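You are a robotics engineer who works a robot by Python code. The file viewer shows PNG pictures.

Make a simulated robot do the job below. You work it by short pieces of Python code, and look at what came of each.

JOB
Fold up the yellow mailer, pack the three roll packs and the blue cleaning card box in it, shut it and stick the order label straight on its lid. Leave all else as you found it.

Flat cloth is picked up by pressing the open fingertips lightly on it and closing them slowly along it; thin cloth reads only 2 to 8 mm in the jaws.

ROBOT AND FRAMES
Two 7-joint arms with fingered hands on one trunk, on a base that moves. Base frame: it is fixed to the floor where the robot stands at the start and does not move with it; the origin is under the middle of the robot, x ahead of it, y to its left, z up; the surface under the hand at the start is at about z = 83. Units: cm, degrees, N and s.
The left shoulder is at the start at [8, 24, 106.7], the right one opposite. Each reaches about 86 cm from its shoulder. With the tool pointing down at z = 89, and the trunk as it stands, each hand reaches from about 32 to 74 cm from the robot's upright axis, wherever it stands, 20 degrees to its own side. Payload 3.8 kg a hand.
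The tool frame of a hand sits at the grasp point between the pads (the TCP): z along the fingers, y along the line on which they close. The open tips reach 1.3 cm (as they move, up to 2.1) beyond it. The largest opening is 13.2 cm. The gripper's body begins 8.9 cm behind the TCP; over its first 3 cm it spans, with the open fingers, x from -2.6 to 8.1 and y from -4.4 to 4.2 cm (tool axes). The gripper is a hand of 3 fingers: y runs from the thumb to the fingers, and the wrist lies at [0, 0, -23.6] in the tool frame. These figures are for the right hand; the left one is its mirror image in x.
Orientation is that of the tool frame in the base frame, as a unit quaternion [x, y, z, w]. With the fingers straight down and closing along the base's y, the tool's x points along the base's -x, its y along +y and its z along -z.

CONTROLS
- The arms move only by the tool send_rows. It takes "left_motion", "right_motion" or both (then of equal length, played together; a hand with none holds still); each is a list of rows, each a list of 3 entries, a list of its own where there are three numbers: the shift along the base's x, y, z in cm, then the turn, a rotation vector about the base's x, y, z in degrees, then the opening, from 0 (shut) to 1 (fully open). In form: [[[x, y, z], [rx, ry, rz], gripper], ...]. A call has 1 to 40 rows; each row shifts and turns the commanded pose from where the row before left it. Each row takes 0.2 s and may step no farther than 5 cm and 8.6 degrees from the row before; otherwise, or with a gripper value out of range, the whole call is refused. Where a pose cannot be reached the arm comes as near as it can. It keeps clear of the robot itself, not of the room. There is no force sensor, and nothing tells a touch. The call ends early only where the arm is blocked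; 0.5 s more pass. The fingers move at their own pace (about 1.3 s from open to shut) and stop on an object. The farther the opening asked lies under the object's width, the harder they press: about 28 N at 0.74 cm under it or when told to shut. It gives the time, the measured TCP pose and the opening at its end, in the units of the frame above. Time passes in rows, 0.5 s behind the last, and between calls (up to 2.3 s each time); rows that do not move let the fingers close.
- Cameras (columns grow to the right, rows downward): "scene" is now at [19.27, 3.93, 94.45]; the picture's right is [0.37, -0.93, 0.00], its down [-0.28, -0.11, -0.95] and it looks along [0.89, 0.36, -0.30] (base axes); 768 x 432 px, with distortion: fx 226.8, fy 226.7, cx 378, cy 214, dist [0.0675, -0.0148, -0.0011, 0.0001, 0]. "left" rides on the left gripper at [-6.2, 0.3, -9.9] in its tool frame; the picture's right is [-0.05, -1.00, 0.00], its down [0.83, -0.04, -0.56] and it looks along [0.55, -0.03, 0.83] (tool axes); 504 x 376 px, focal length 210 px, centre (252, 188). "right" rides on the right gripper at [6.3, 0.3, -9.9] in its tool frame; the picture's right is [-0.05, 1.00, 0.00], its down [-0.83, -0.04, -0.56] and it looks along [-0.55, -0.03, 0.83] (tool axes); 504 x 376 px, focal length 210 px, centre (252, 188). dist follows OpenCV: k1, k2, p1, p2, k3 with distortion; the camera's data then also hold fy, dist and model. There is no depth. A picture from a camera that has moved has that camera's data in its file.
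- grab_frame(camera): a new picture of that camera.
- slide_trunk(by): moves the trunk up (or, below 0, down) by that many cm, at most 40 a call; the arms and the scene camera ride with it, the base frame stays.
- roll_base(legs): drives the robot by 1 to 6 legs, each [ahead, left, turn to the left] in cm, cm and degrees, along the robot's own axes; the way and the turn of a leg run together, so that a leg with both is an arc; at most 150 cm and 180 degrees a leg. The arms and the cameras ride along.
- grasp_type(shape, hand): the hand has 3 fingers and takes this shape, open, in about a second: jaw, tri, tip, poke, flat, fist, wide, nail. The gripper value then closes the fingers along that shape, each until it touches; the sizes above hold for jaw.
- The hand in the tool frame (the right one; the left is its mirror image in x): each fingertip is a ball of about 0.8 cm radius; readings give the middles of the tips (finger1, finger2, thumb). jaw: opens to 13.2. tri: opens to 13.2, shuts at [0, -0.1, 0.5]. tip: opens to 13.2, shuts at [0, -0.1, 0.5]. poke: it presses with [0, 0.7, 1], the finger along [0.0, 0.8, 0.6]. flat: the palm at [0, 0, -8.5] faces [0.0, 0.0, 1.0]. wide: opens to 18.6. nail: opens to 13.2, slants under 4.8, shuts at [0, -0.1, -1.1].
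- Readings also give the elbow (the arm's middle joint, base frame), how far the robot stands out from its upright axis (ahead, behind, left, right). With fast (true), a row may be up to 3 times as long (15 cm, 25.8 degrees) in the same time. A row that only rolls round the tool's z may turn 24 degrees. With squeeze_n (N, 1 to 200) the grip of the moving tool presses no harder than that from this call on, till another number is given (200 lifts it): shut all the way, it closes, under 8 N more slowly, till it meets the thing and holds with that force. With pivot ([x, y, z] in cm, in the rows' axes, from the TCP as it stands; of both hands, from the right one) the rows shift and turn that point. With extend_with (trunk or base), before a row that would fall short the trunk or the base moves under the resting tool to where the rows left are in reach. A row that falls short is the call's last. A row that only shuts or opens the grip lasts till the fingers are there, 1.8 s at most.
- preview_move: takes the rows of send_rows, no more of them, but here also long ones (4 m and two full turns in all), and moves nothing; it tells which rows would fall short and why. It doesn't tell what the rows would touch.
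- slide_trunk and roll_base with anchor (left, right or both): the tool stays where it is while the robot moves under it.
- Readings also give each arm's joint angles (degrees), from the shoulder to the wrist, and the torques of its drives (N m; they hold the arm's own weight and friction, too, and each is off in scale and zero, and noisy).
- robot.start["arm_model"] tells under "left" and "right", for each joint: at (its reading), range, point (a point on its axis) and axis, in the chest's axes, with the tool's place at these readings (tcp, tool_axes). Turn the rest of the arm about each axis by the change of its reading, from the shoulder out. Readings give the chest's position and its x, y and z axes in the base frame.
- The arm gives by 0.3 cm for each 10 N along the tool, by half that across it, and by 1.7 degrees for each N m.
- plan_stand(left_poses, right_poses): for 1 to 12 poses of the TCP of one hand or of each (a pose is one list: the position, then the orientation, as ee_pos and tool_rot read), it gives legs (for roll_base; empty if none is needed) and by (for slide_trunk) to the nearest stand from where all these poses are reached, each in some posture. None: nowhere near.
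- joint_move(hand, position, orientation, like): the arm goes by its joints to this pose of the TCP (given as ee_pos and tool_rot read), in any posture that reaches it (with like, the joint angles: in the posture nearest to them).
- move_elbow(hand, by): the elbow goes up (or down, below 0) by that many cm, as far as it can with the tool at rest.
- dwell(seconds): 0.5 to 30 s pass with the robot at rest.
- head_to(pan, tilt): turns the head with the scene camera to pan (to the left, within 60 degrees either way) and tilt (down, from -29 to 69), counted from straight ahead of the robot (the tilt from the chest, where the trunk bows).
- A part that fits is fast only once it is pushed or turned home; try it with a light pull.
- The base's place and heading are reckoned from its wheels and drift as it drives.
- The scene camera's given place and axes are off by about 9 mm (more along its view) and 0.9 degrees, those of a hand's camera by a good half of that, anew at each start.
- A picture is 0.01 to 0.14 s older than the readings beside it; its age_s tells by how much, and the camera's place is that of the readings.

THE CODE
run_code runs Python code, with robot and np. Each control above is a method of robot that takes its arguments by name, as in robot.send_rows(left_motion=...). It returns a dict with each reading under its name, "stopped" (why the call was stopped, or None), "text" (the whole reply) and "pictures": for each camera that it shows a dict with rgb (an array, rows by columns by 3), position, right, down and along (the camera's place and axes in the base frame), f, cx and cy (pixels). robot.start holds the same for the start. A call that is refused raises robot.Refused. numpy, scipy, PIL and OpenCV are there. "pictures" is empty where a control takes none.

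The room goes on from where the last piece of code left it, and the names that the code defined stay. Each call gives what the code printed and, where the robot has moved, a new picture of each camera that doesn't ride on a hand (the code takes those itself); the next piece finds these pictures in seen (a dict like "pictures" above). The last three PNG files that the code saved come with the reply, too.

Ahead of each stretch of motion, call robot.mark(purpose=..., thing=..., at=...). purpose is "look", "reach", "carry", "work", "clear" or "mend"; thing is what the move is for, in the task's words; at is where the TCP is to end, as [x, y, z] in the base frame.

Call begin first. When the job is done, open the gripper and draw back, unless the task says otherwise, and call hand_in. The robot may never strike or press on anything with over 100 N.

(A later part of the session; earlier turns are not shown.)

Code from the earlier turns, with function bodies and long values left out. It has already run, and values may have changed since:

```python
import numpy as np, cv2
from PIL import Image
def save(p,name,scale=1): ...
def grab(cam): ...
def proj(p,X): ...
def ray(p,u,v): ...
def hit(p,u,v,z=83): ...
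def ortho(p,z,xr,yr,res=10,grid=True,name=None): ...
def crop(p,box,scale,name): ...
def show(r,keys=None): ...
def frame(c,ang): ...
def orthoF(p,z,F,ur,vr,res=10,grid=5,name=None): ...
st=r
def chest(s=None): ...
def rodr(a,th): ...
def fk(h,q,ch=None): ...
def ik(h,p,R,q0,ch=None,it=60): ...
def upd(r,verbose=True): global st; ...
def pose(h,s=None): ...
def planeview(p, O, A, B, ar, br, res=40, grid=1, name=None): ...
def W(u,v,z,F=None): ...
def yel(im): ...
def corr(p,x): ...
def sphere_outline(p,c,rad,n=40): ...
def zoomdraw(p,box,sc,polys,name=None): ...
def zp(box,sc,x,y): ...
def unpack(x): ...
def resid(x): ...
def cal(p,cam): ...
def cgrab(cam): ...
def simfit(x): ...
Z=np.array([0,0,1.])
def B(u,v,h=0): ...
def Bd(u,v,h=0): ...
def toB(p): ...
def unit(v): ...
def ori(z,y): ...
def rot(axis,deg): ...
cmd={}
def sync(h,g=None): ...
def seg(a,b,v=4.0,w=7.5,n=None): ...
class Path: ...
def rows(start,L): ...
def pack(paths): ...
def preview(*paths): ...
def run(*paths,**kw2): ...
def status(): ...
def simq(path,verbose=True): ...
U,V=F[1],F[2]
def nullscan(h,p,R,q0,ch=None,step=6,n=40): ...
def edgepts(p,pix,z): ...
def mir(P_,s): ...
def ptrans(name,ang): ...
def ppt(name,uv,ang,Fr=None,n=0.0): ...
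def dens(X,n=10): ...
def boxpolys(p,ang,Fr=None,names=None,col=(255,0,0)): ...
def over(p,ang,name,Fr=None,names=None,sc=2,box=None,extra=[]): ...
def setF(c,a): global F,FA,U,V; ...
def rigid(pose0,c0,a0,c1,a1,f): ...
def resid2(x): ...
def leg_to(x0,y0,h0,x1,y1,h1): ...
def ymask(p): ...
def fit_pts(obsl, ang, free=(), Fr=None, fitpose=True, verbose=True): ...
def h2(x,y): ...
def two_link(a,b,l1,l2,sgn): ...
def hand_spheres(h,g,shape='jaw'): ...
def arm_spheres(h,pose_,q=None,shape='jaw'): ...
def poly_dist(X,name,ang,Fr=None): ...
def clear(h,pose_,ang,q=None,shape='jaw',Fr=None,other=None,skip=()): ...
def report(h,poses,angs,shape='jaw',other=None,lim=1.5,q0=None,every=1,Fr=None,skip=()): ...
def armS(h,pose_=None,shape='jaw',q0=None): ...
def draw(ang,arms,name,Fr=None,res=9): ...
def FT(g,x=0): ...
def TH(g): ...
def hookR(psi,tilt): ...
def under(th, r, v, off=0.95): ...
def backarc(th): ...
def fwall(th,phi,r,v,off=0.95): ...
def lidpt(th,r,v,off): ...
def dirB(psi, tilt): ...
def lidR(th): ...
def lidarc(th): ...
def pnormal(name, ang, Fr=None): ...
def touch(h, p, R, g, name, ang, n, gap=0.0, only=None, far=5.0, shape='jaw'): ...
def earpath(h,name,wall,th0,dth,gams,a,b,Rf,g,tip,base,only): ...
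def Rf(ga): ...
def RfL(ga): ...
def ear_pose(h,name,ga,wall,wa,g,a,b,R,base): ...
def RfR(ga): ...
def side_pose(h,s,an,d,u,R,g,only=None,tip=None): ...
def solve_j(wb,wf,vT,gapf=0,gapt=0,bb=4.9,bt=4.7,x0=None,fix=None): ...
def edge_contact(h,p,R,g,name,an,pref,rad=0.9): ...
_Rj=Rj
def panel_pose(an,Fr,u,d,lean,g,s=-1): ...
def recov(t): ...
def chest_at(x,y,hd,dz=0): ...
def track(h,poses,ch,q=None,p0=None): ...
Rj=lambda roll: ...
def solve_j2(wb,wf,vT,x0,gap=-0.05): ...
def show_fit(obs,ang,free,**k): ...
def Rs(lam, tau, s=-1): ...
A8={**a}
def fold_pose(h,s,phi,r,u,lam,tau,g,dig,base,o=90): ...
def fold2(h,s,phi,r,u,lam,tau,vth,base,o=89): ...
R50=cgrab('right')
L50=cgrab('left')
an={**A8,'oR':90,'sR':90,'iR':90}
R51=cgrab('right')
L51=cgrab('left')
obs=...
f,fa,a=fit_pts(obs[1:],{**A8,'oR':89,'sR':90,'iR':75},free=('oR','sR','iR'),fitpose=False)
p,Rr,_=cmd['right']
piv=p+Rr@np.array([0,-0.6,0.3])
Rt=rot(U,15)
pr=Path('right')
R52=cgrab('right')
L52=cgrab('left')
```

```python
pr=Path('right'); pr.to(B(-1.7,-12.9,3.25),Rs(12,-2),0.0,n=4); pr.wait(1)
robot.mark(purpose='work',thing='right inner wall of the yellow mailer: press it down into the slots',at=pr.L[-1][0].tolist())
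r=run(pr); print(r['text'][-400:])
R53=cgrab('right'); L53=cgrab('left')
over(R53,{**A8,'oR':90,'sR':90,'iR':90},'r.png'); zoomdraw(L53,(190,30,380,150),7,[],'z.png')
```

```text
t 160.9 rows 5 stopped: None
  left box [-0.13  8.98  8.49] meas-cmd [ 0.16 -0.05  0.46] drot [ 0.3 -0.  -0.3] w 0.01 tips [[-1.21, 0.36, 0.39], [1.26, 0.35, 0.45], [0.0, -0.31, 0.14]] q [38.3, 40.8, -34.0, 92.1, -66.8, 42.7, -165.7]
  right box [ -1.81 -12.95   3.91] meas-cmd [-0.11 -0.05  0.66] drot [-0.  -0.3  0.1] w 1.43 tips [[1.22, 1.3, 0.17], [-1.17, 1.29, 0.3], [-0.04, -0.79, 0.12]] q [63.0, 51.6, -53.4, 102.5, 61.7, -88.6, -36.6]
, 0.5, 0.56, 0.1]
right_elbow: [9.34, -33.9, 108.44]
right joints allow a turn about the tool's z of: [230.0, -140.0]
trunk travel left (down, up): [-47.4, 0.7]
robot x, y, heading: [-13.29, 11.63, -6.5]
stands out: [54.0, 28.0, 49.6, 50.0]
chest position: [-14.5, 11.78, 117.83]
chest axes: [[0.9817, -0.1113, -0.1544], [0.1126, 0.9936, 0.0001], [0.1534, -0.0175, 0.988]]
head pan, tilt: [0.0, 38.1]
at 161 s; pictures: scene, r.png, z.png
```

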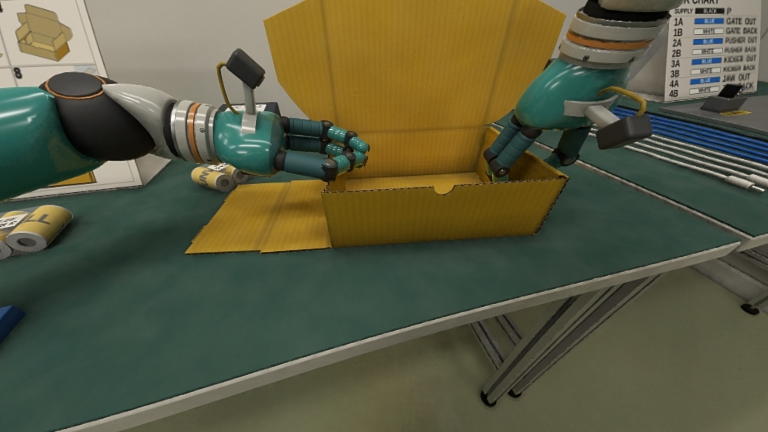

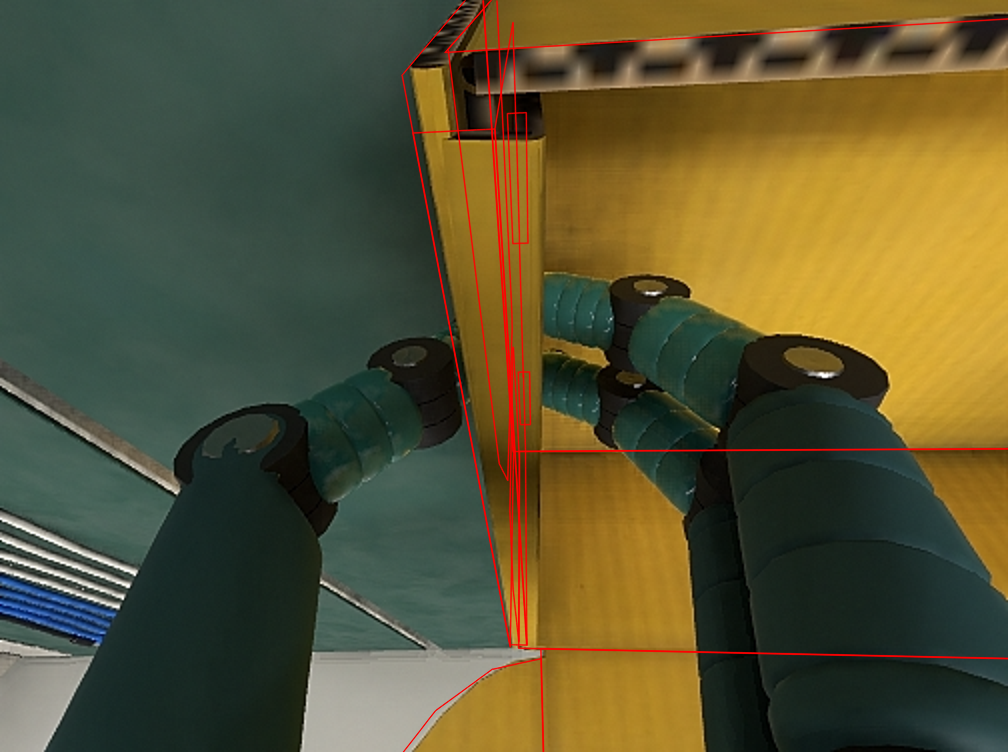

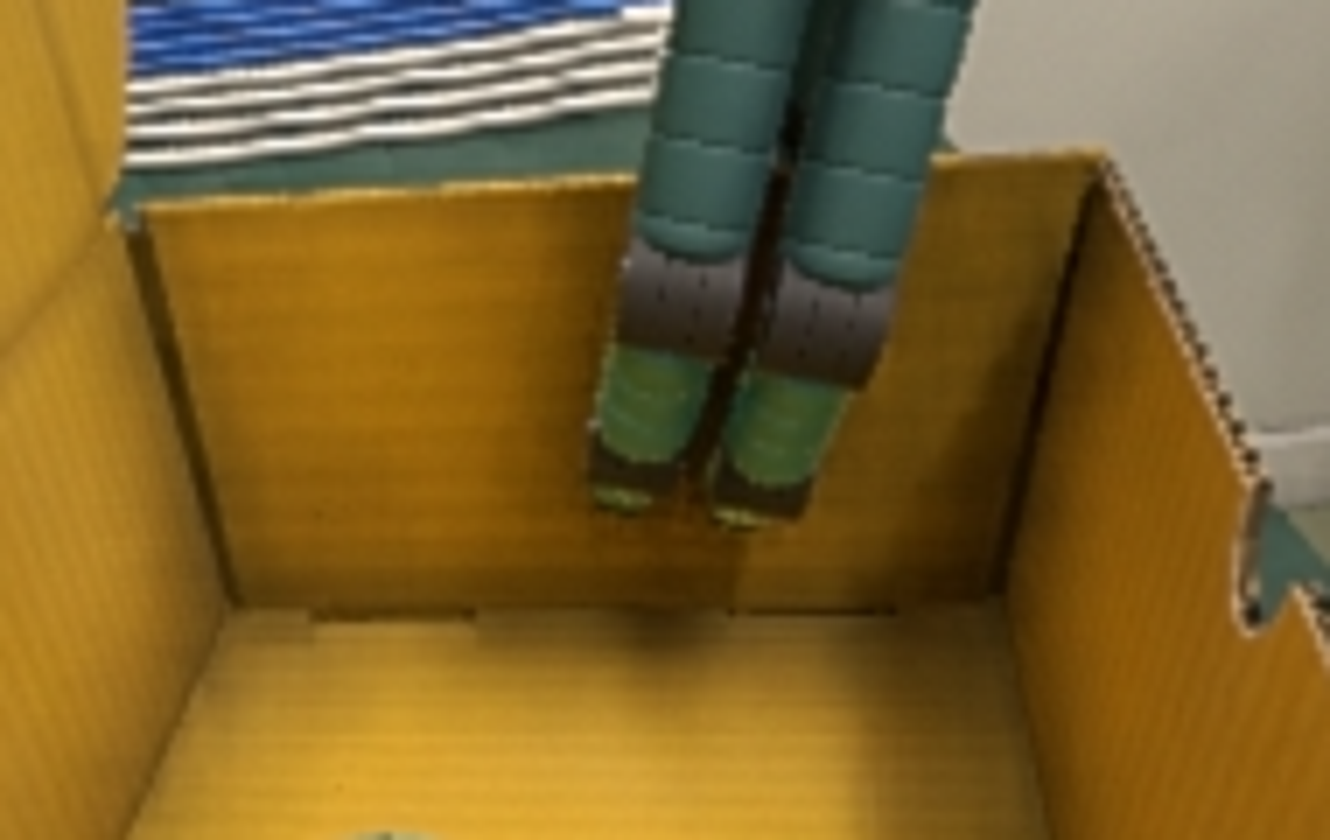

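```python
pr=Path('right'); pr.by(Z*0.7,n=1); pr.by(Z*0.3,g=0.15,n=1); pr.by(Z*1.5,g=0.3,n=1); pr.by(Z*3.5,g=0.32,n=1)
robot.mark(purpose='clear',thing='right side wall of the yellow mailer',at=pr.L[-1][0].tolist())
r=run(pr)
R54=cgrab('right'); L54=cgrab('left')
over(R54,{**A8,'oR':90,'sR':90,'iR':90},'r.png'); zoomdraw(L54,(190,30,380,150),7,[],'z.png')
```

```text
t 162.2 rows 4 stopped: None
  left box [-0.11  8.99  8.5 ] meas-cmd [ 0.18 -0.04  0.47] drot [ 0.2 -0.  -0.3] w 0.01 tips [[-1.21, 0.36, 0.39], [1.26, 0.35, 0.45], [0.0, -0.31, 0.14]] q [38.3, 40.8, -33.9, 92.3, -66.9, 42.7, -165.7]
  right box [ -1.7  -12.88   9.25] meas-cmd [0.   0.02 0.  ] drot [-0.4 -0.2  0.1] w 4.44 tips [[1.19, 3.03, 0.37], [-1.2, 2.79, 0.53], [0.04, -2.91, 0.3]] q [67.6, 53.2, -50.4, 104.4, 66.9, -94.2, -36.0]
at 162 s; pictures: scene, r.png, z.png
```

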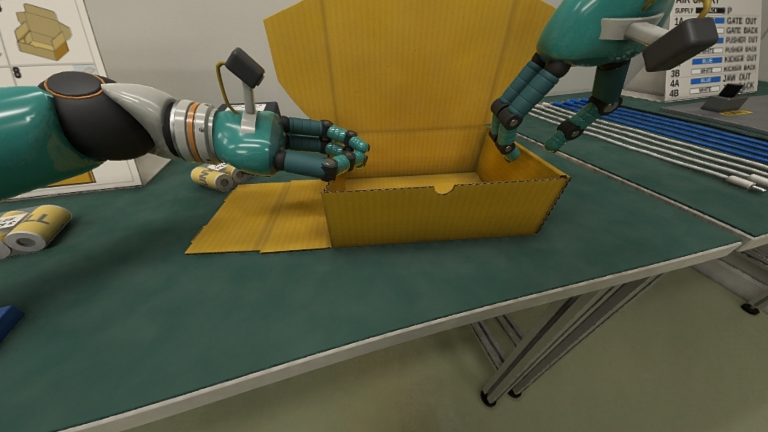

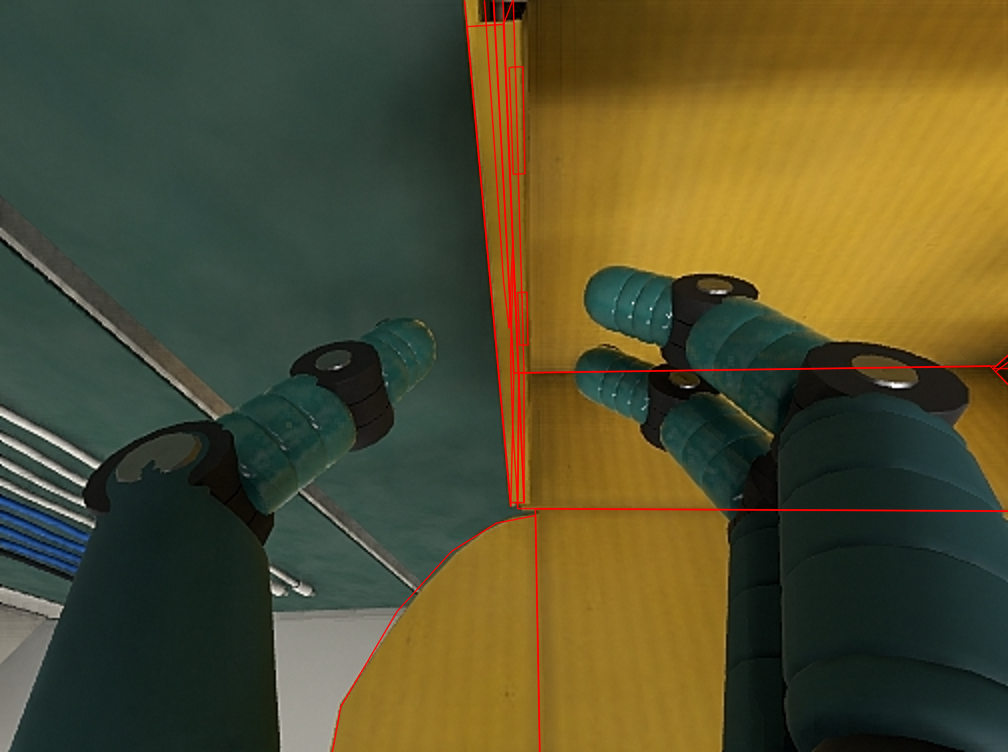

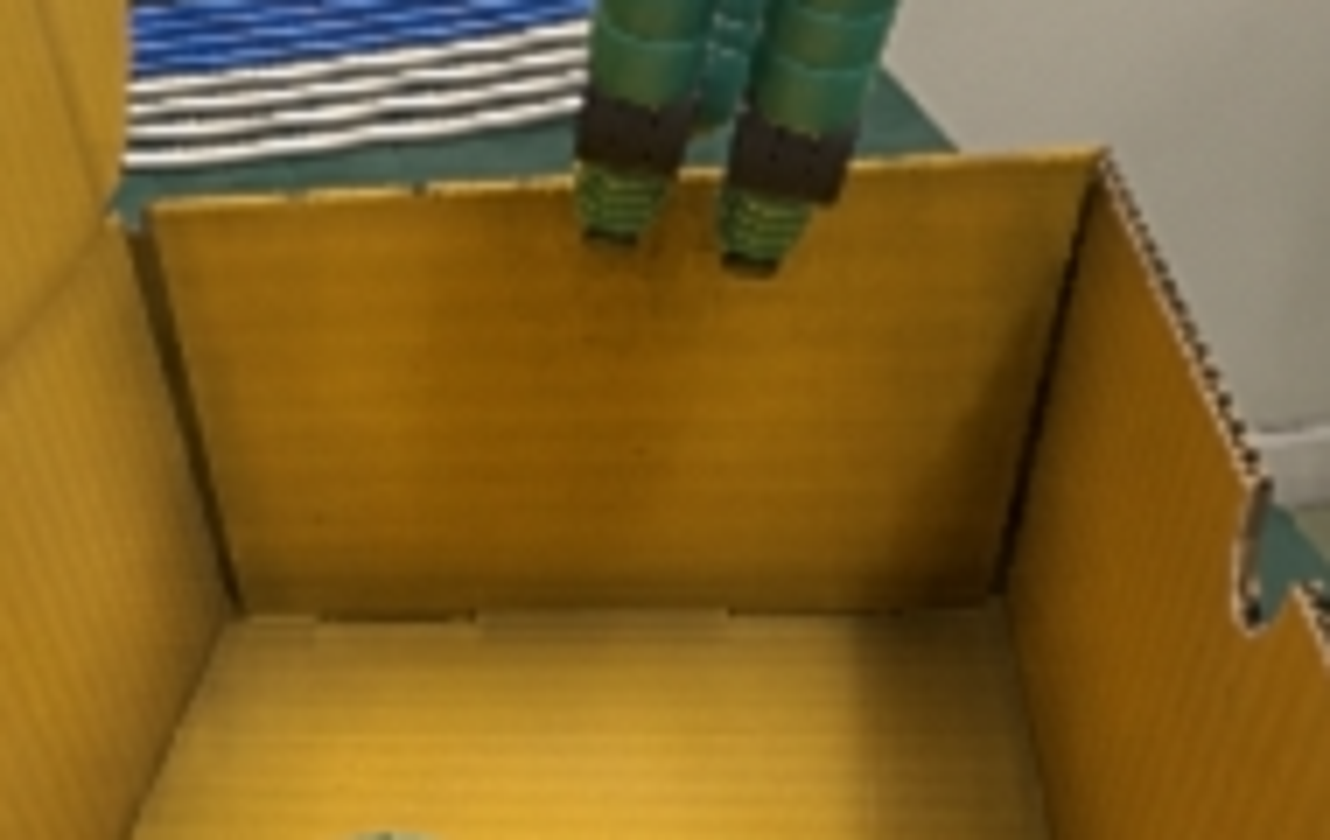

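```python
A9={**A8,'oR':90,'sR':90,'iR':90,'feR':90,'beR':90,'front':88.3,'back':87.5}
obs=[(L54,'front',(-16.4656,-12.8),(190+1103/7,30+152/7))]
S54=cgrab('scene')
RQ=ori(dirB(90,38),U); pQ=B(-8.5,-4.6,5.5)
pr=Path('right'); pr.curve([B(-2.2,-12.5,13),B(-7.5,-10,14),pQ-6.2*RQ[:,2]],RQ,0.25,v=3,w=8.4)
pr.to(pQ,RQ,0.2,n=2); pr.to(g=0.0,n=3)
q=report('right',pr.L,A9,lim=1.5,other=armS('left',cmd['left']))
preview(pr); over(S54,A9,'s.png')
```

```text
0 [ -1.9 -12.8  10. ] q [68, 53, -48, 102, 71, -96, -31]  {}
1 [ -2.2 -12.6  10.8] q [68, 52, -46, 100, 74, -97, -26]  {}
2 [ -2.7 -12.3  11.4] q [68, 52, -44, 98, 78, -98, -21]  {}
3 [ -3.3 -12.   11.9] q [67, 52, -42, 97, 81, -99, -15]  {}
4 [ -3.9 -11.7  12.3] q [66, 52, -40, 97, 84, -99, -9]  {}
5 [ -4.6 -11.3  12.5] q [64, 52, -38, 97, 86, -99, -2]  {}
6 [ -5.3 -10.9  12.6] q [63, 53, -36, 97, 89, -98, 4]  {}
7 [ -6.  -10.5  12.6] q [60, 53, -35, 98, 91, -97, 10]  {}
8 [ -6.7 -10.   12.4] q [58, 54, -33, 99, 93, -95, 17]  {}
9 [-7.3 -9.6 12.1] q [55, 54, -31, 101, 95, -92, 23]  {}
10 [-7.8 -9.2 11.7] q [52, 55, -29, 102, 96, -89, 29]  {}
11 [-8.2 -8.8 11.1] q [49, 55, -28, 103, 96, -86, 34]  {}
12 [-8.5 -8.4 10.4] q [45, 55, -26, 105, 97, -83, 40]  {}
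13 [-8.5 -6.5  7.9] q [45, 52, -29, 104, 93, -80, 40]  {'front': (1.26, 'thd')}
14 [-8.5 -4.6  5.5] q [44, 49, -32, 104, 90, -78, 41]  {'front': (1.17, 'thd')}
15 [-8.5 -4.6  5.5] q [44, 49, -32, 104, 90, -78, 41]  {'front': (0.73, 'thd')}
16 [-8.5 -4.6  5.5] q [44, 49, -32, 104, 90, -78, 41]  {'front': (0.29, 'thd')}
17 [-8.5 -4.6  5.5] q [44, 49, -32, 104, 90, -78, 41]  {'front': (-0.15, 'thd')}
18 rows: every row is in reach
right fingertips at the last pose, as now bent (base frame): [[31.0, -3.3, 89.0], [30.7, -5.1, 87.4], [25.0, -4.1, 88.3]]
at 162 s; pictures: scene, s.png
```

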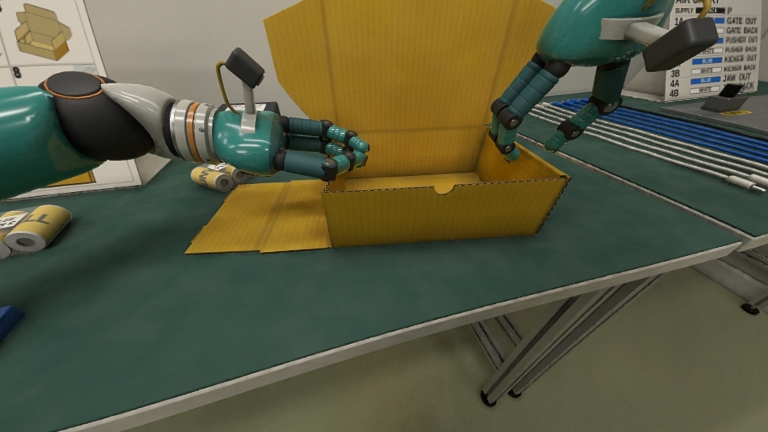

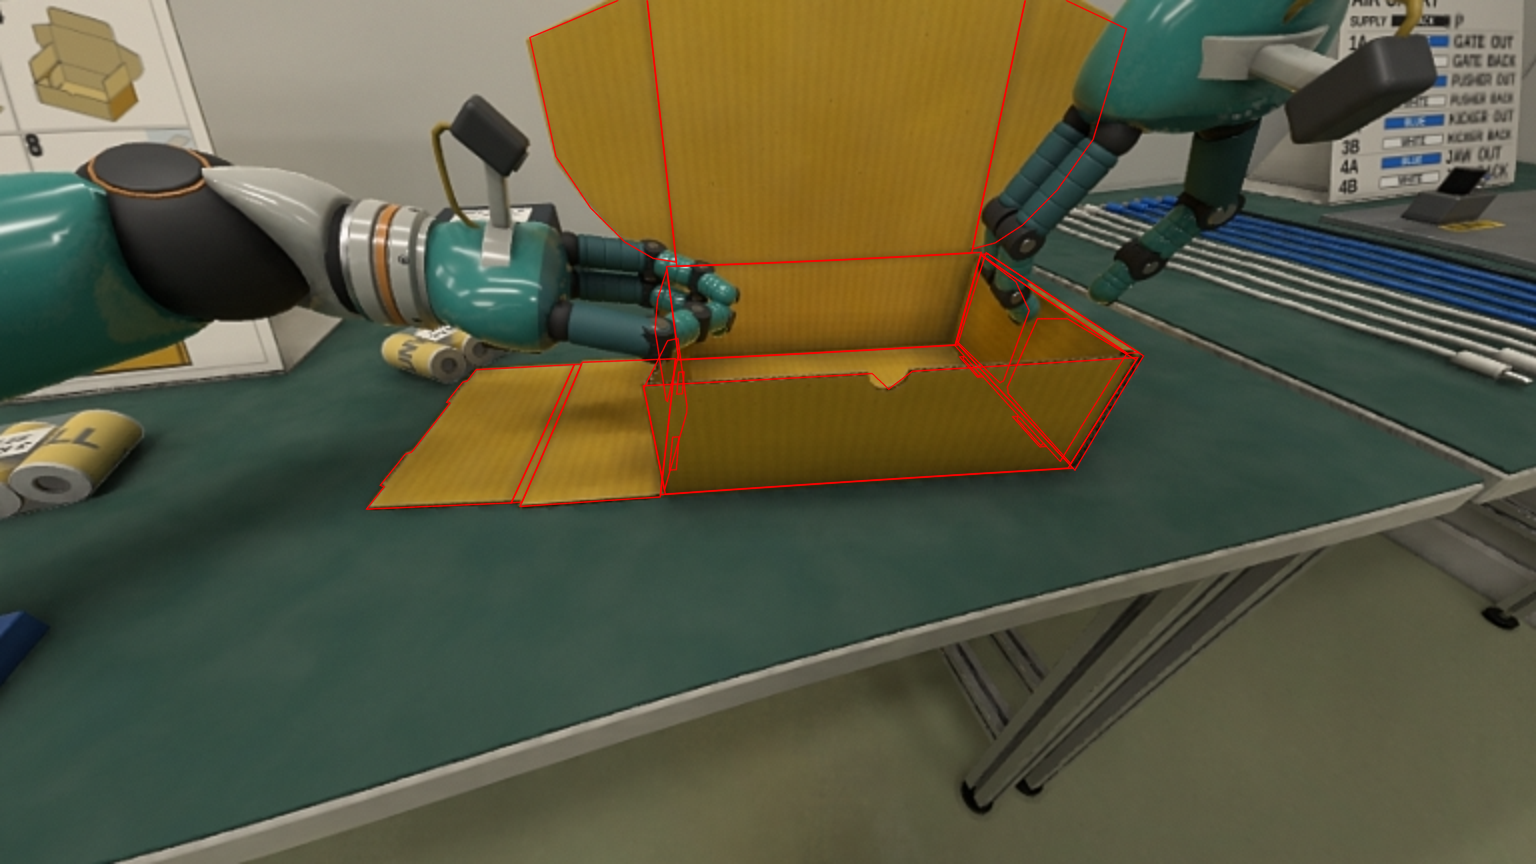

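```python
pr.wait(2); pr.by(-0.35*Z,n=1)
pl=Path('left'); pl.wait(len(pr.L)-1); pl.by(Bd(0,1.0,0.3),n=2); pl.by(Bd(0,0.6,1.6),g=0.04,n=1); pl.by(Bd(0,3.5,1.0),n=1)
pr.wait(len(pl.L)-len(pr.L))
robot.mark(purpose='reach',thing='front wall of the yellow mailer',at=pQ.tolist())
run(pl,pr,squeeze_n=22)
S55=cgrab('scene'); R55=cgrab('right'); L55=cgrab('left')
an={**A9,'back':85,'beL':76,'feL':92}
over(S55,an,'s.png'); over(L55,an,'l.png'); over(R55,an,'r.png')
```

```text
t 168.7 rows 24 stopped: None
  left box [-0.18 14.19 10.84] meas-cmd [ 0.11  0.06 -0.09] drot [ 0.3  0.1 -0.3] w 0.34 tips [[-1.22, 0.98, 0.53], [1.23, 1.03, 0.49], [-0.06, -1.16, 0.39]] q [35.6, 46.9, -28.3, 95.4, -62.3, 47.3, -166.0]
  right box [-8.55 -4.55  5.52] meas-cmd [-0.05  0.05  0.37] drot [ 0.3 -0.  -0.2] w 0.55 tips [[1.15, 0.84, 0.45], [-1.2, 0.78, 0.38], [0.09, -0.62, 0.05]] q [44.2, 50.1, -32.2, 103.9, 90.6, -77.2, 40.6]
at 169 s; pictures: scene, s.png, l.png, r.png
```

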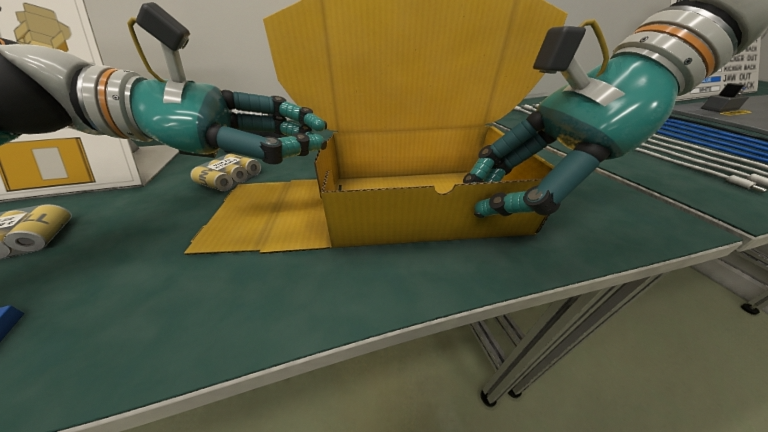

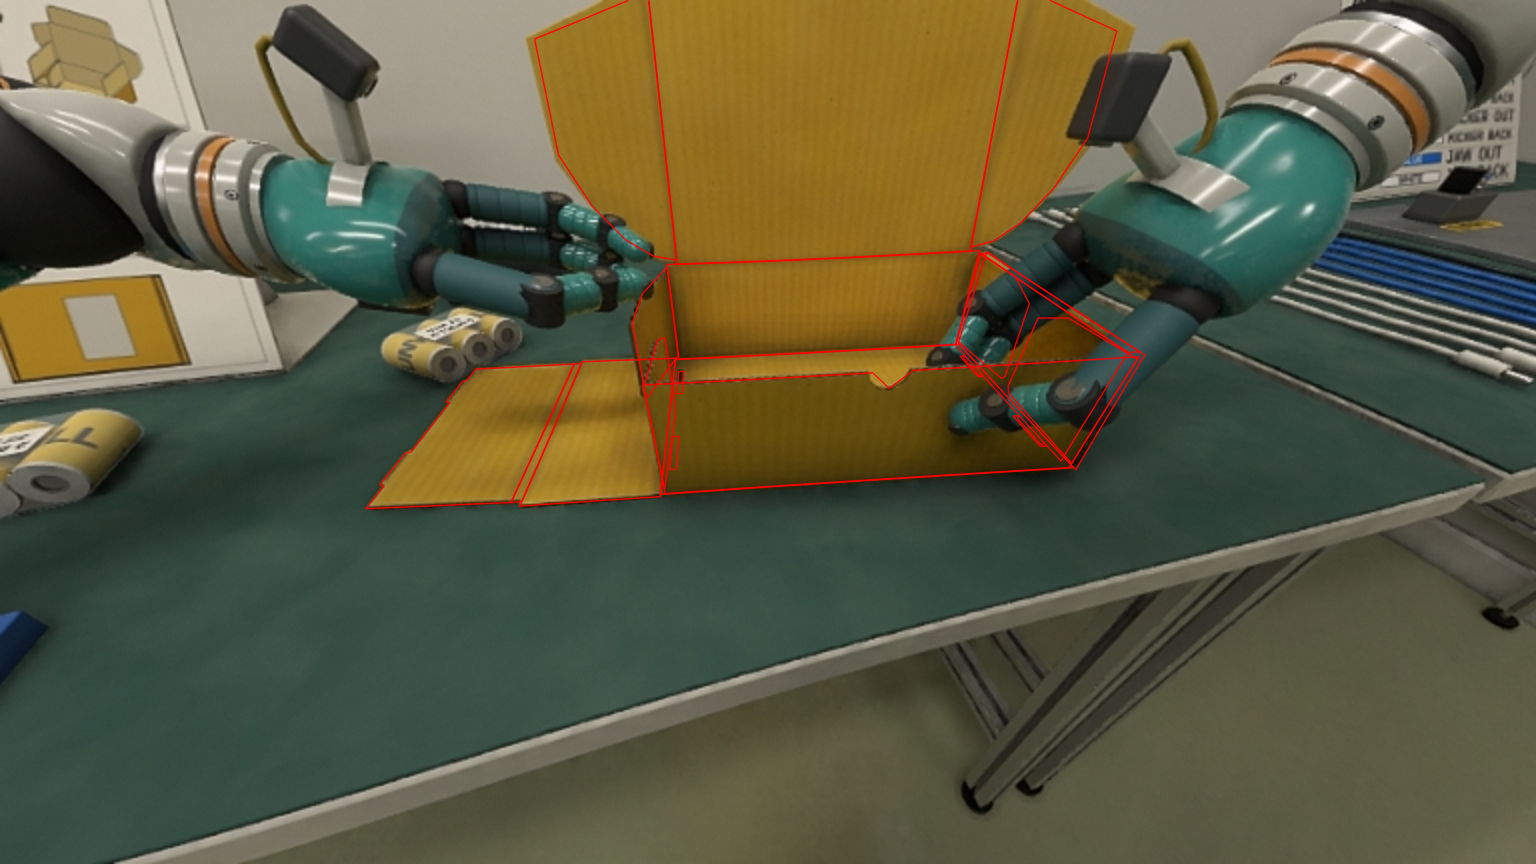

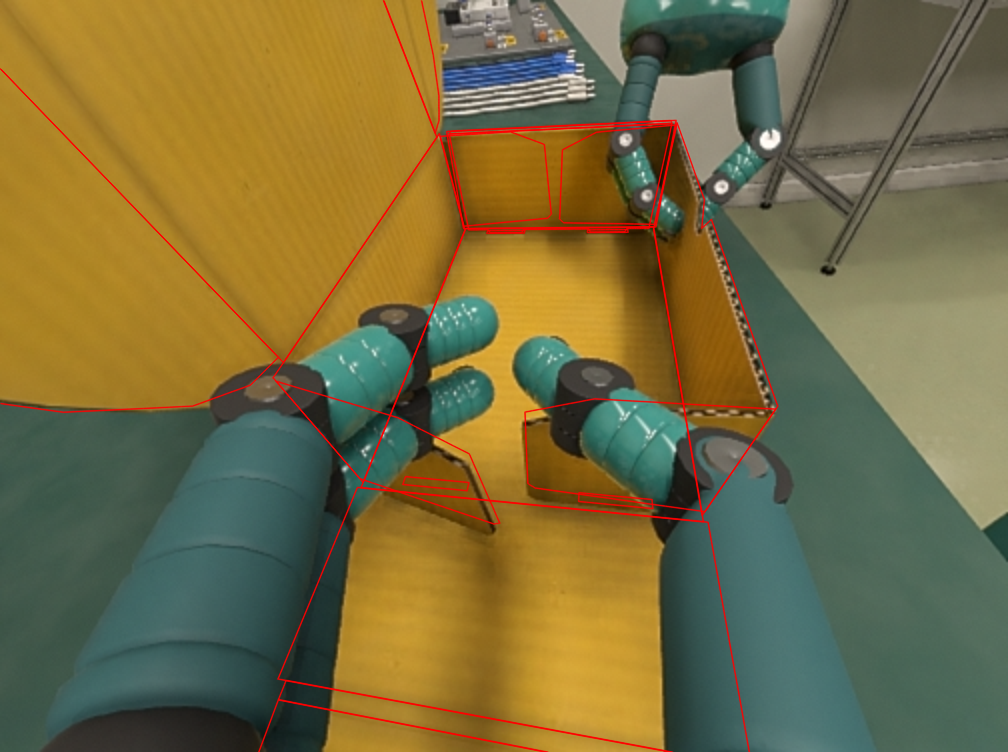

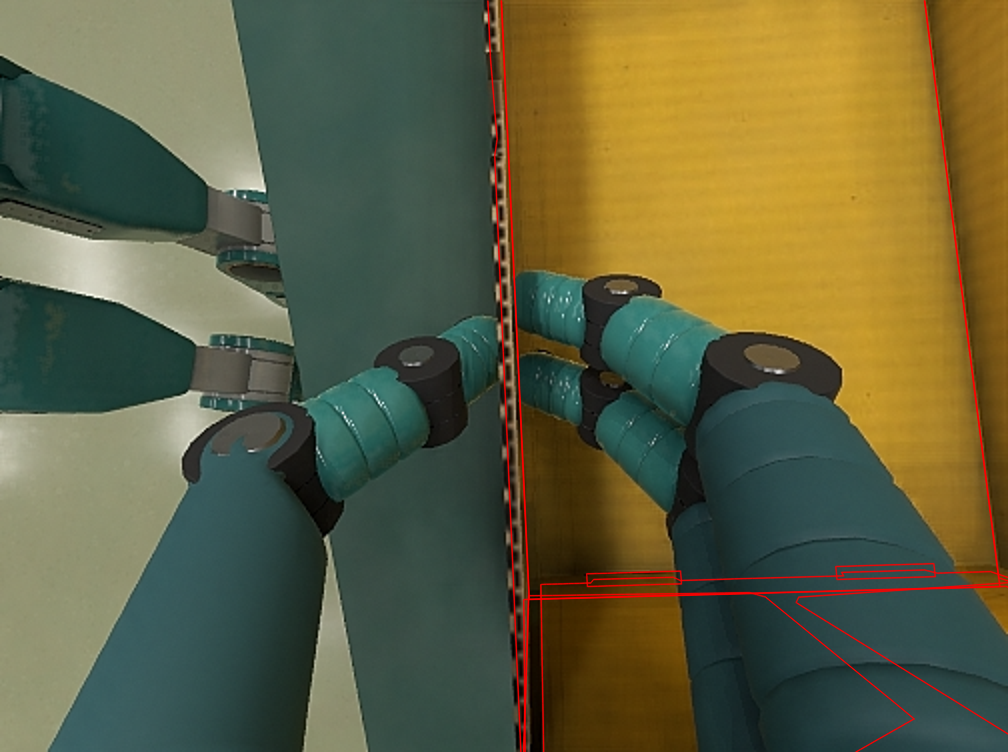

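```python
obs=[(S55,'wL',(29.8188,19.2768),h2(527,37)),(S55,'wR',(29.8188,-19.2768),h2(1135,24)),(S55,'front',(-16.4656,12.8),h2(643,386)),(S55,'iL',(-7.88,29.87),h2(368,507)),(S55,'front',(-8.33,-12.9),h2(1071,467)),(S55,'front',(-8.33,12.9),h2(662,495)),(S55,'beL',(14.7086,20.833),h2(631,325)),(S55,'back',(16.5,12.8),h2(668,265)),
 (L55,'beL',(8.85,20.72),h2(492,531)),(L55,'beL',(14.7086,20.833),h2(463,465)),(L55,'feL',(-14.7086,20.833),h2(524,424)),(L55,'feL',(-8.85,20.72),h2(529,494)),
 (L55,'front',(-16.4656,-12.8),h2(675,124)),(L55,'front',(-16.4656,12.8),h2(773,412)),(L55,'back',(16.5,-12.8),h2(441,137)),(L55,'base',(8.33,-12.6),h2(466,230))]
f,fa,a=fit_pts(obs,an,free=('back','front','feL','beL','lid','wL'))
setF(f[0][:2],fa); A9=dict(a)
for nm,su in (('beL',1),('feL',-1)):
    X=toB(ppt(nm,(su*8.74,20.48),a)[0]); print(nm,X.round(2),np.degrees(np.arctan2(X[2]-0.32,X[1]+0.1-13.1)))
print([toB(x).round(2) for x in ppt('wL',[(17.17,13.75),(18.37,15.66),(20.68,17.67),(23.79,19.28),(25.3,13),(25.3,19.2)],a)])
```

```text
du,dv,da [-0.02 -0.   -0.23] {'back': np.float64(85.4), 'front': np.float64(88.8), 'feL': np.float64(88.7), 'beL': np.float64(73.2), 'lid': np.float64(-1.7), 'wL': np.float64(3.4)} res [ 0.6 -1.1  0.1  0.2 -0.3 -1.3 -1.  -0.  -0.4  0.5  0.4 -0.9 -2.2 -1.3
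 -0.5 -0.3  0.8  0.8  0.6 -0.6 -1.7 -0.7 -0.5  0.6  0.8 -0.8  0.5 -2.8
 -0.1 -2.  -0.6  0.4]
beL [ 1.04 15.02  1.21] 23.79390399149618
feL [-0.67 12.97  0.79] 93.52296724230133
[array([ 8.95, 13.75,  9.04]), array([ 8.97, 15.65, 10.24]), array([ 9.11, 17.66, 12.55]), array([ 9.35, 19.27, 15.65]), array([ 9.88, 13.  , 17.11]), array([ 9.52, 19.19, 17.15])]
at 169 s; pictures: none, as the robot has not moved
```

```python
def RbL(ga):
    psi=np.interp(ga,[73,160],[-58,-42]); return _Rj(0,41,psi)
PB,AB=earpath('left','beL','back',85.5,0,[66,90,112,132,148,161],5.6,6.0,RbL,0.04,np.array([0,0,1.0]),A9,None)
AB[0]['beL']=73
pl=Path('left'); pl.curve([B(1.5,18,11),PB[0][0]+Bd(0.3,1.2,2.0),PB[0][0]],PB[0][1],0.04,v=3,w=8.4); n1=len(pl.L)
for ps in PB[1:]: pl.to(*ps,n=1)
angs=[A9]*n1+AB[1:]
q=report('left',pl.L,angs,lim=1.5,other=armS('right',cmd['right']))
preview(pl)
```

```text
0 [ 0.3 15.3 10.9] q [37, 52, -32, 99, -68, 42, -154]  {'beL': (1.35, 'f2d')}
1 [ 1.1 16.4 10.6] q [41, 57, -36, 102, -74, 39, -142]  {}
2 [ 2.  17.3 10.1] q [45, 61, -42, 104, -82, 38, -128]  {}
3 [ 2.9 17.9  9.3] q [50, 62, -47, 105, -90, 39, -114]  {}
4 [ 3.5 17.9  8.2] q [55, 61, -51, 105, -99, 42, -101]  {'beL': (1.31, 'thd')}
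5 [ 3.7 17.4  6.9] q [58, 59, -54, 105, -107, 48, -89]  {'beL': (0.86, 'thd')}
6 [ 2.4 14.7  7. ] q [59, 56, -55, 109, -116, 50, -77]  {'feL': (0.95, 'thd'), 'beL': (0.0, 'thd')}
7 [ 2.4 12.2  7. ] q [60, 52, -56, 109, -124, 54, -67]  {'feL': (1.0, 'thd'), 'beL': (-0.0, 'f1d')}
8 [ 2.9 10.4  7. ] q [61, 48, -56, 108, -130, 57, -61]  {'beL': (0.0, 'f1d')}
9 [3.7 9.1 6.9] q [62, 45, -56, 106, -133, 60, -57]  {'beL': (0.0, 'f1d')}
10 [4.5 8.2 6.8] q [63, 42, -57, 104, -135, 61, -54]  {'beL': (-0.0, 'f1d')}
11 rows: every row is in reach
left fingertips at the last pose, as now bent (base frame): [[43.2, 7.7, 90.3], [41.8, 9.0, 88.8], [41.0, 6.9, 89.6]]
at 169 s; pictures: scene
```

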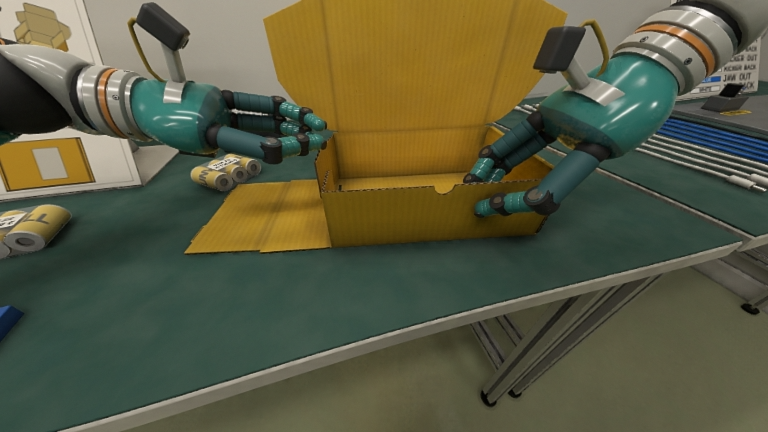

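```python
PB,AB=earpath('left','beL','back',85.5,0,[66,90,112,132,148,162],4.9,5.9,RbL,0.04,np.array([0,0,1.0]),A9,None)
pl=Path('left'); pl.curve([B(1.5,18,11),PB[0][0]+Bd(0.3,1.2,2.0),PB[0][0]],PB[0][1],0.04,v=3,w=8.4); n1=len(pl.L)
for ps in PB[1:]: pl.to(*ps,n=1)
angs=[A9]*n1+AB[1:]
pl.to(B(2.6,10.6,6.4),PB[3][1],n=1); pl.to(B(2.4,14.3,6.8),PB[2][1],n=1); angs+=[{**A9,'beL':128},{**A9,'beL':90}]
n2=len(pl.L)
RUL=ori(dirB(-82,52),Bd(0.99,0.14,0))
pl.curve([B(2,20,9),B(-3,31,9.5),B(-5.3,34,5),B(-5.3,32.7,2.45)],RUL,0.03,v=3.8,w=8.4)
pit=16.0; m=len(pl.L)-n2-2
def pitchR(p0,R0,pit):
    c=B(8.33,0,0.1); Rt=rot(V,pit); return c+Rt@(p0-c),Rt@R0
pR0=cmd['right'][0]+0.35*Z; RR0=cmd['right'][1]
pr=Path('right'); pr.wait(n2+2); A10={**A9,'beL':90}; angs+=[A10]*2
for i in range(m): pr.to(*pitchR(pR0,RR0,pit*(i+1)/m),0,n=1); angs.append({**A10,'pitch':pit*(i+1)/m})
print(toB(pr.L[-1][0]))
q=report('left',pl.L,angs,lim=1.5,other=[armS('right',p) for p in pr.L])
preview(pl,pr)
```

```text
[-6.3263652  -4.63300188  9.92026205]
0 [ 0.4 15.4 10.8] q [37, 52, -32, 99, -68, 42, -155]  {'beL': (1.33, 'f2d')}
1 [ 1.2 16.5 10.5] q [41, 57, -36, 102, -74, 39, -142]  {}
2 [ 2.1 17.4  9.8] q [45, 60, -42, 103, -82, 38, -129]  {}
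3 [ 2.9 17.9  8.8] q [50, 62, -47, 104, -90, 38, -115]  {'beL': (1.37, 'thd')}
4 [ 3.6 17.9  7.5] q [54, 61, -51, 104, -99, 42, -102]  {'beL': (1.28, 'thd')}
5 [ 3.7 17.4  6.2] q [58, 59, -54, 104, -108, 47, -90]  {'beL': (0.86, 'thd')}
6 [ 2.5 14.7  6.3] q [59, 56, -55, 108, -117, 50, -77]  {'feL': (0.75, 'thd'), 'beL': (0.0, 'thd')}
7 [ 2.4 12.2  6.3] q [60, 51, -56, 109, -125, 54, -67]  {'feL': (0.56, 'thd'), 'beL': (-0.0, 'f1d')}
8 [ 2.9 10.5  6.3] q [61, 48, -56, 108, -130, 57, -61]  {'beL': (0.0, 'f1d')}
9 [3.7 9.2 6.2] q [62, 44, -56, 106, -133, 59, -57]  {'beL': (0.0, 'f1d')}
10 [4.6 8.2 6.1] q [63, 42, -57, 104, -135, 60, -55]  {'beL': (-0.0, 'f1d')}
11 [ 2.6 10.6  6.4] q [60, 48, -56, 109, -130, 57, -61]  {'beL': (-0.04, 'f1d')}
12 [ 2.4 14.3  6.8] q [59, 55, -55, 110, -122, 52, -69]  {'feL': (0.56, 'thd'), 'beL': (-0.48, 'thd')}
13 [ 1.8 17.5  7.7] q [57, 62, -54, 111, -113, 47, -80]  {}
14 [ 0.9 20.6  8.2] q [54, 68, -53, 112, -101, 41, -94]  {}
15 [-0.2 23.8  8.2] q [51, 74, -52, 111, -87, 38, -111]  {}
16 [-1.5 26.8  7.9] q [45, 77, -48, 109, -73, 39, -129]  {}
17 [-3.  29.7  7.1] q [39, 79, -43, 106, -62, 42, -146]  {}
18 [-4.4 32.2  5.4] q [33, 79, -39, 102, -55, 46, -160]  {'iL': (1.3, 'thd')}
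19 [-5.3 32.7  2.5] q [30, 74, -38, 97, -53, 51, -169]  {'iL': (0.78, 'f1d'), 'table': (0.4, 'f2d')}
20 rows: every row is in reach
left fingertips at the last pose, as now bent (base frame): [[33.7, 31.7, 86.1], [33.5, 33.2, 84.3], [31.5, 32.3, 85.3]]
right fingertips at the last pose, as now bent (base frame): [[31.0, -3.3, 93.2], [30.5, -5.2, 91.7], [29.5, -4.4, 93.1]]
at 169 s; pictures: scene
```

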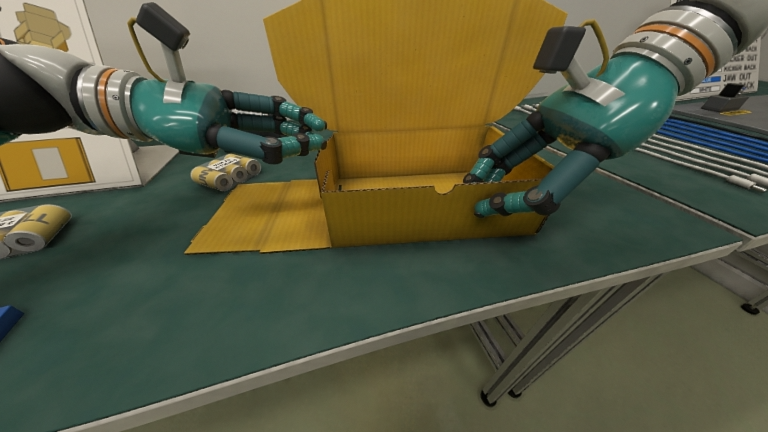

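```python
pl.L=pl.L[:n2-1]; pl.to(B(2.4,14.8,6.8),PB[2][1],n=1)
RUL=_Rj(0,52,-68)
pl.curve([B(2,20,9),B(-3,31,9.5),B(-5.3,34,5),B(-5.3,32.6,2.45)],RUL,0.03,v=3.8,w=8.4)
m=len(pl.L)-n2-2
pr=Path('right'); pr.wait(n2+2)
for i in range(m): pr.to(*pitchR(pR0,RR0,pit*(i+1)/m),0,n=1)
Ap={**A10,'pitch':pit}
report('left',pl.L[-2:],Ap,lim=2.5,q0=[39,79,-43,106,-62,42,-146])
robot.mark(purpose='work',thing='rear-left ear of the yellow mailer, then on to the left side panel',at=pl.L[-1][0].tolist())
run(pl,pr)
S56=cgrab('scene'); R56=cgrab('right'); L56=cgrab('left')
over(S56,Ap,'s.png'); over(L56,Ap,'l.png'); over(R56,Ap,'r.png')
```

```text
0 [-4.4 32.2  5.4] q [30, 84, -42, 111, -61, 31, -145]  {'iL': (0.6, 'thd')}
1 [-5.3 32.6  2.5] q [25, 80, -40, 107, -57, 33, -156]  {'iL': (0.97, 'f1d'), 'table': (0.4, 'f2d')}
t 173.1 rows 20 stopped: None
  left box [-5.25 32.69  2.37] meas-cmd [ 0.05  0.09 -0.08] drot [-0.1  0.2 -0.1] w 0.43 tips [[-1.22, 0.98, 0.53], [1.23, 1.03, 0.49], [0.04, -1.22, 0.44]] q [22.9, 78.2, -36.0, 106.7, -60.2, 34.6, -153.6]
  right box [-6.38 -4.59  9.95] meas-cmd [-0.05  0.04  0.03] drot [0.1 0.4 0.2] w 0.57 tips [[1.15, 0.84, 0.45], [-1.2, 0.78, 0.38], [0.02, -0.68, 0.22]] q [56.8, 45.5, -34.1, 87.0, 102.2, -91.8, 44.9]
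at 173 s; pictures: scene, s.png, l.png, r.png
```

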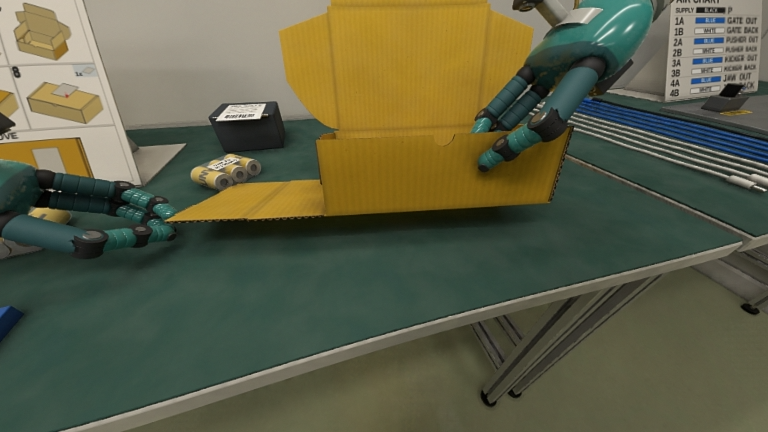

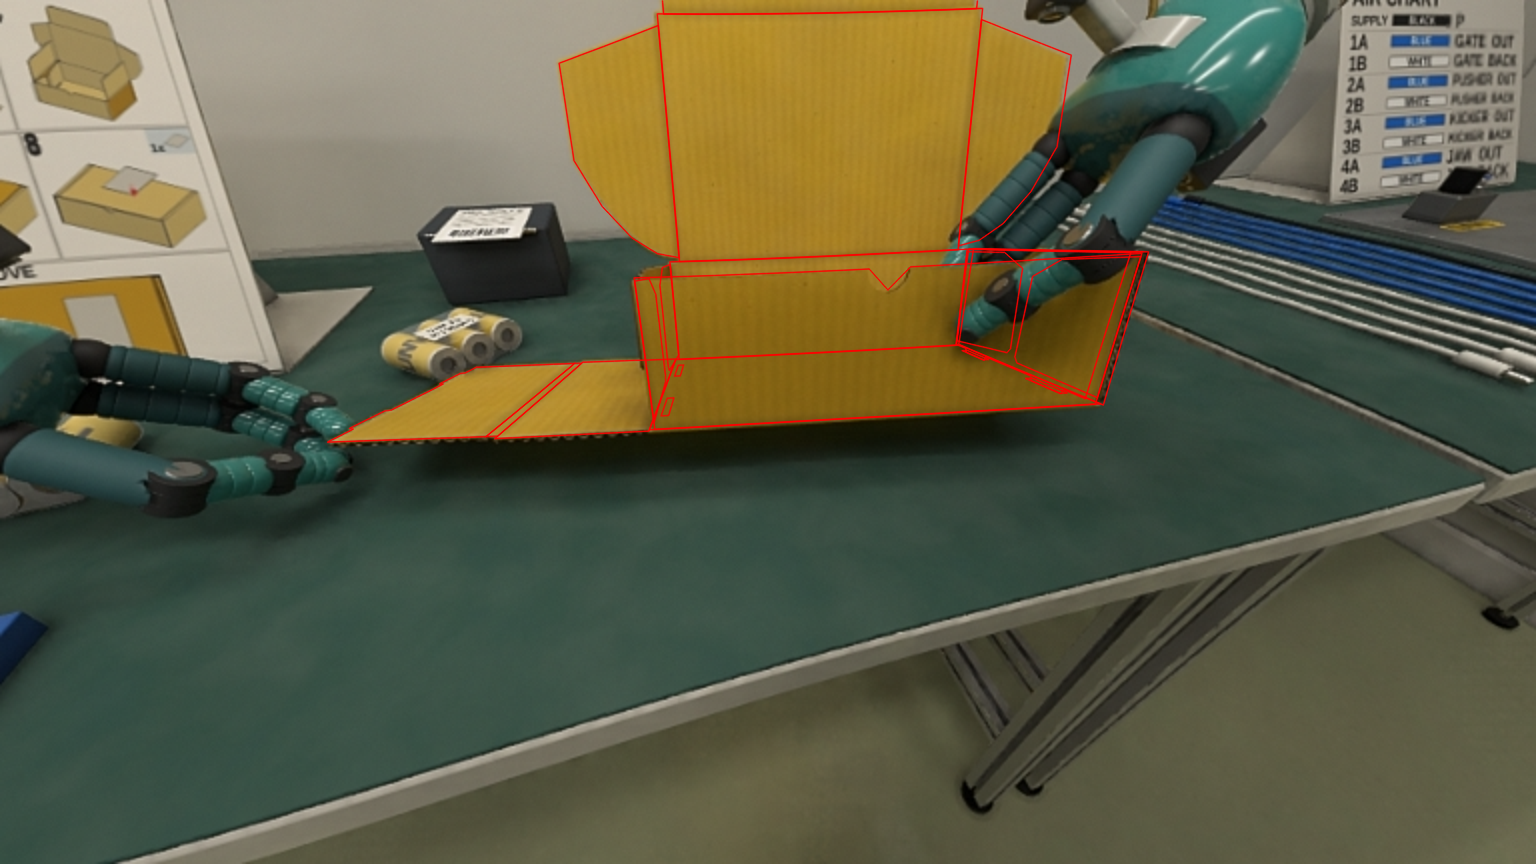

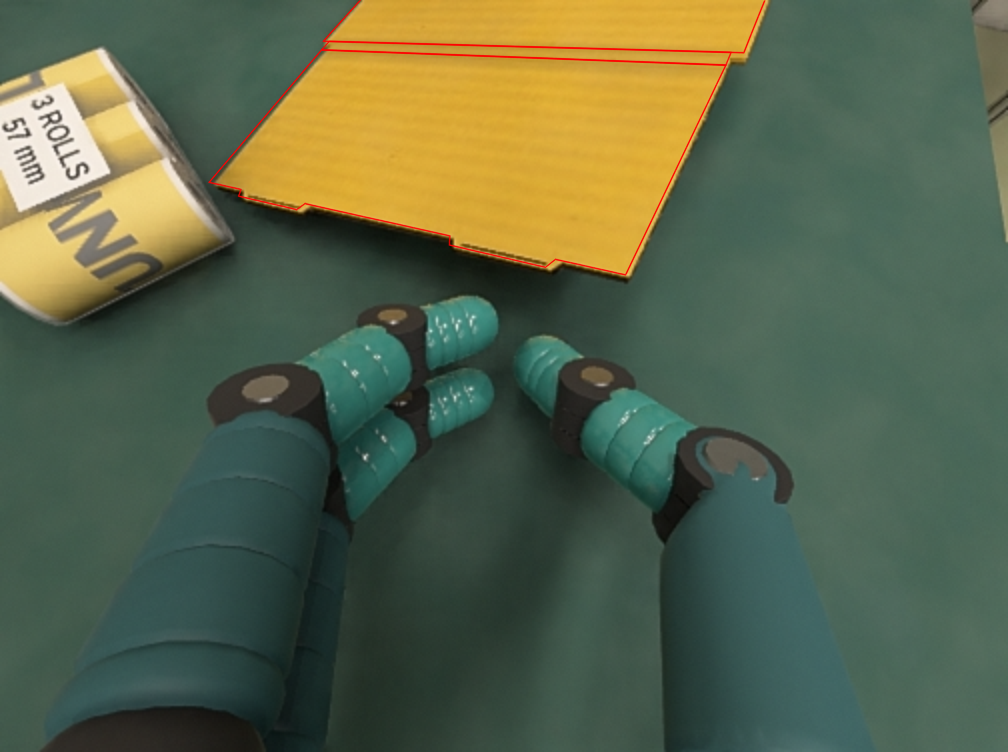

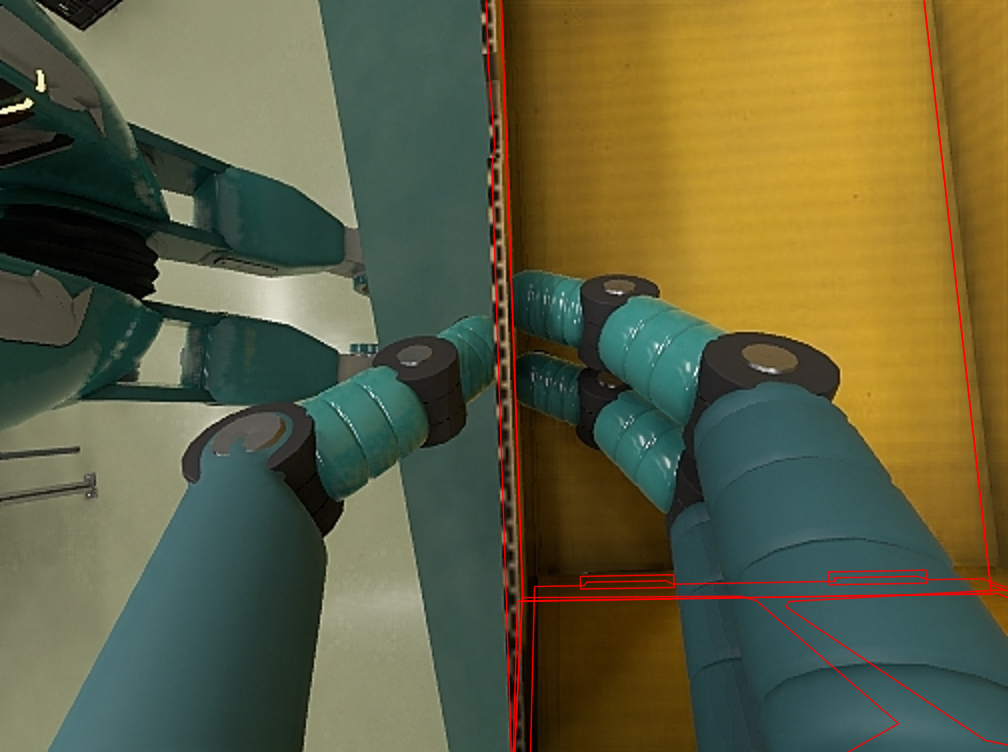

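```python
ims=[]
for b in (74,80,86):
    over(S56,{**Ap,'beL':b},'z.png',names=['beL','front','back'],sc=12,box=(305,120,350,200)); ims.append(np.array(Image.open('z.png')))
Image.fromarray(np.hstack(ims)).save('z.png')
```

```text
at 173 s; pictures: z.png
```

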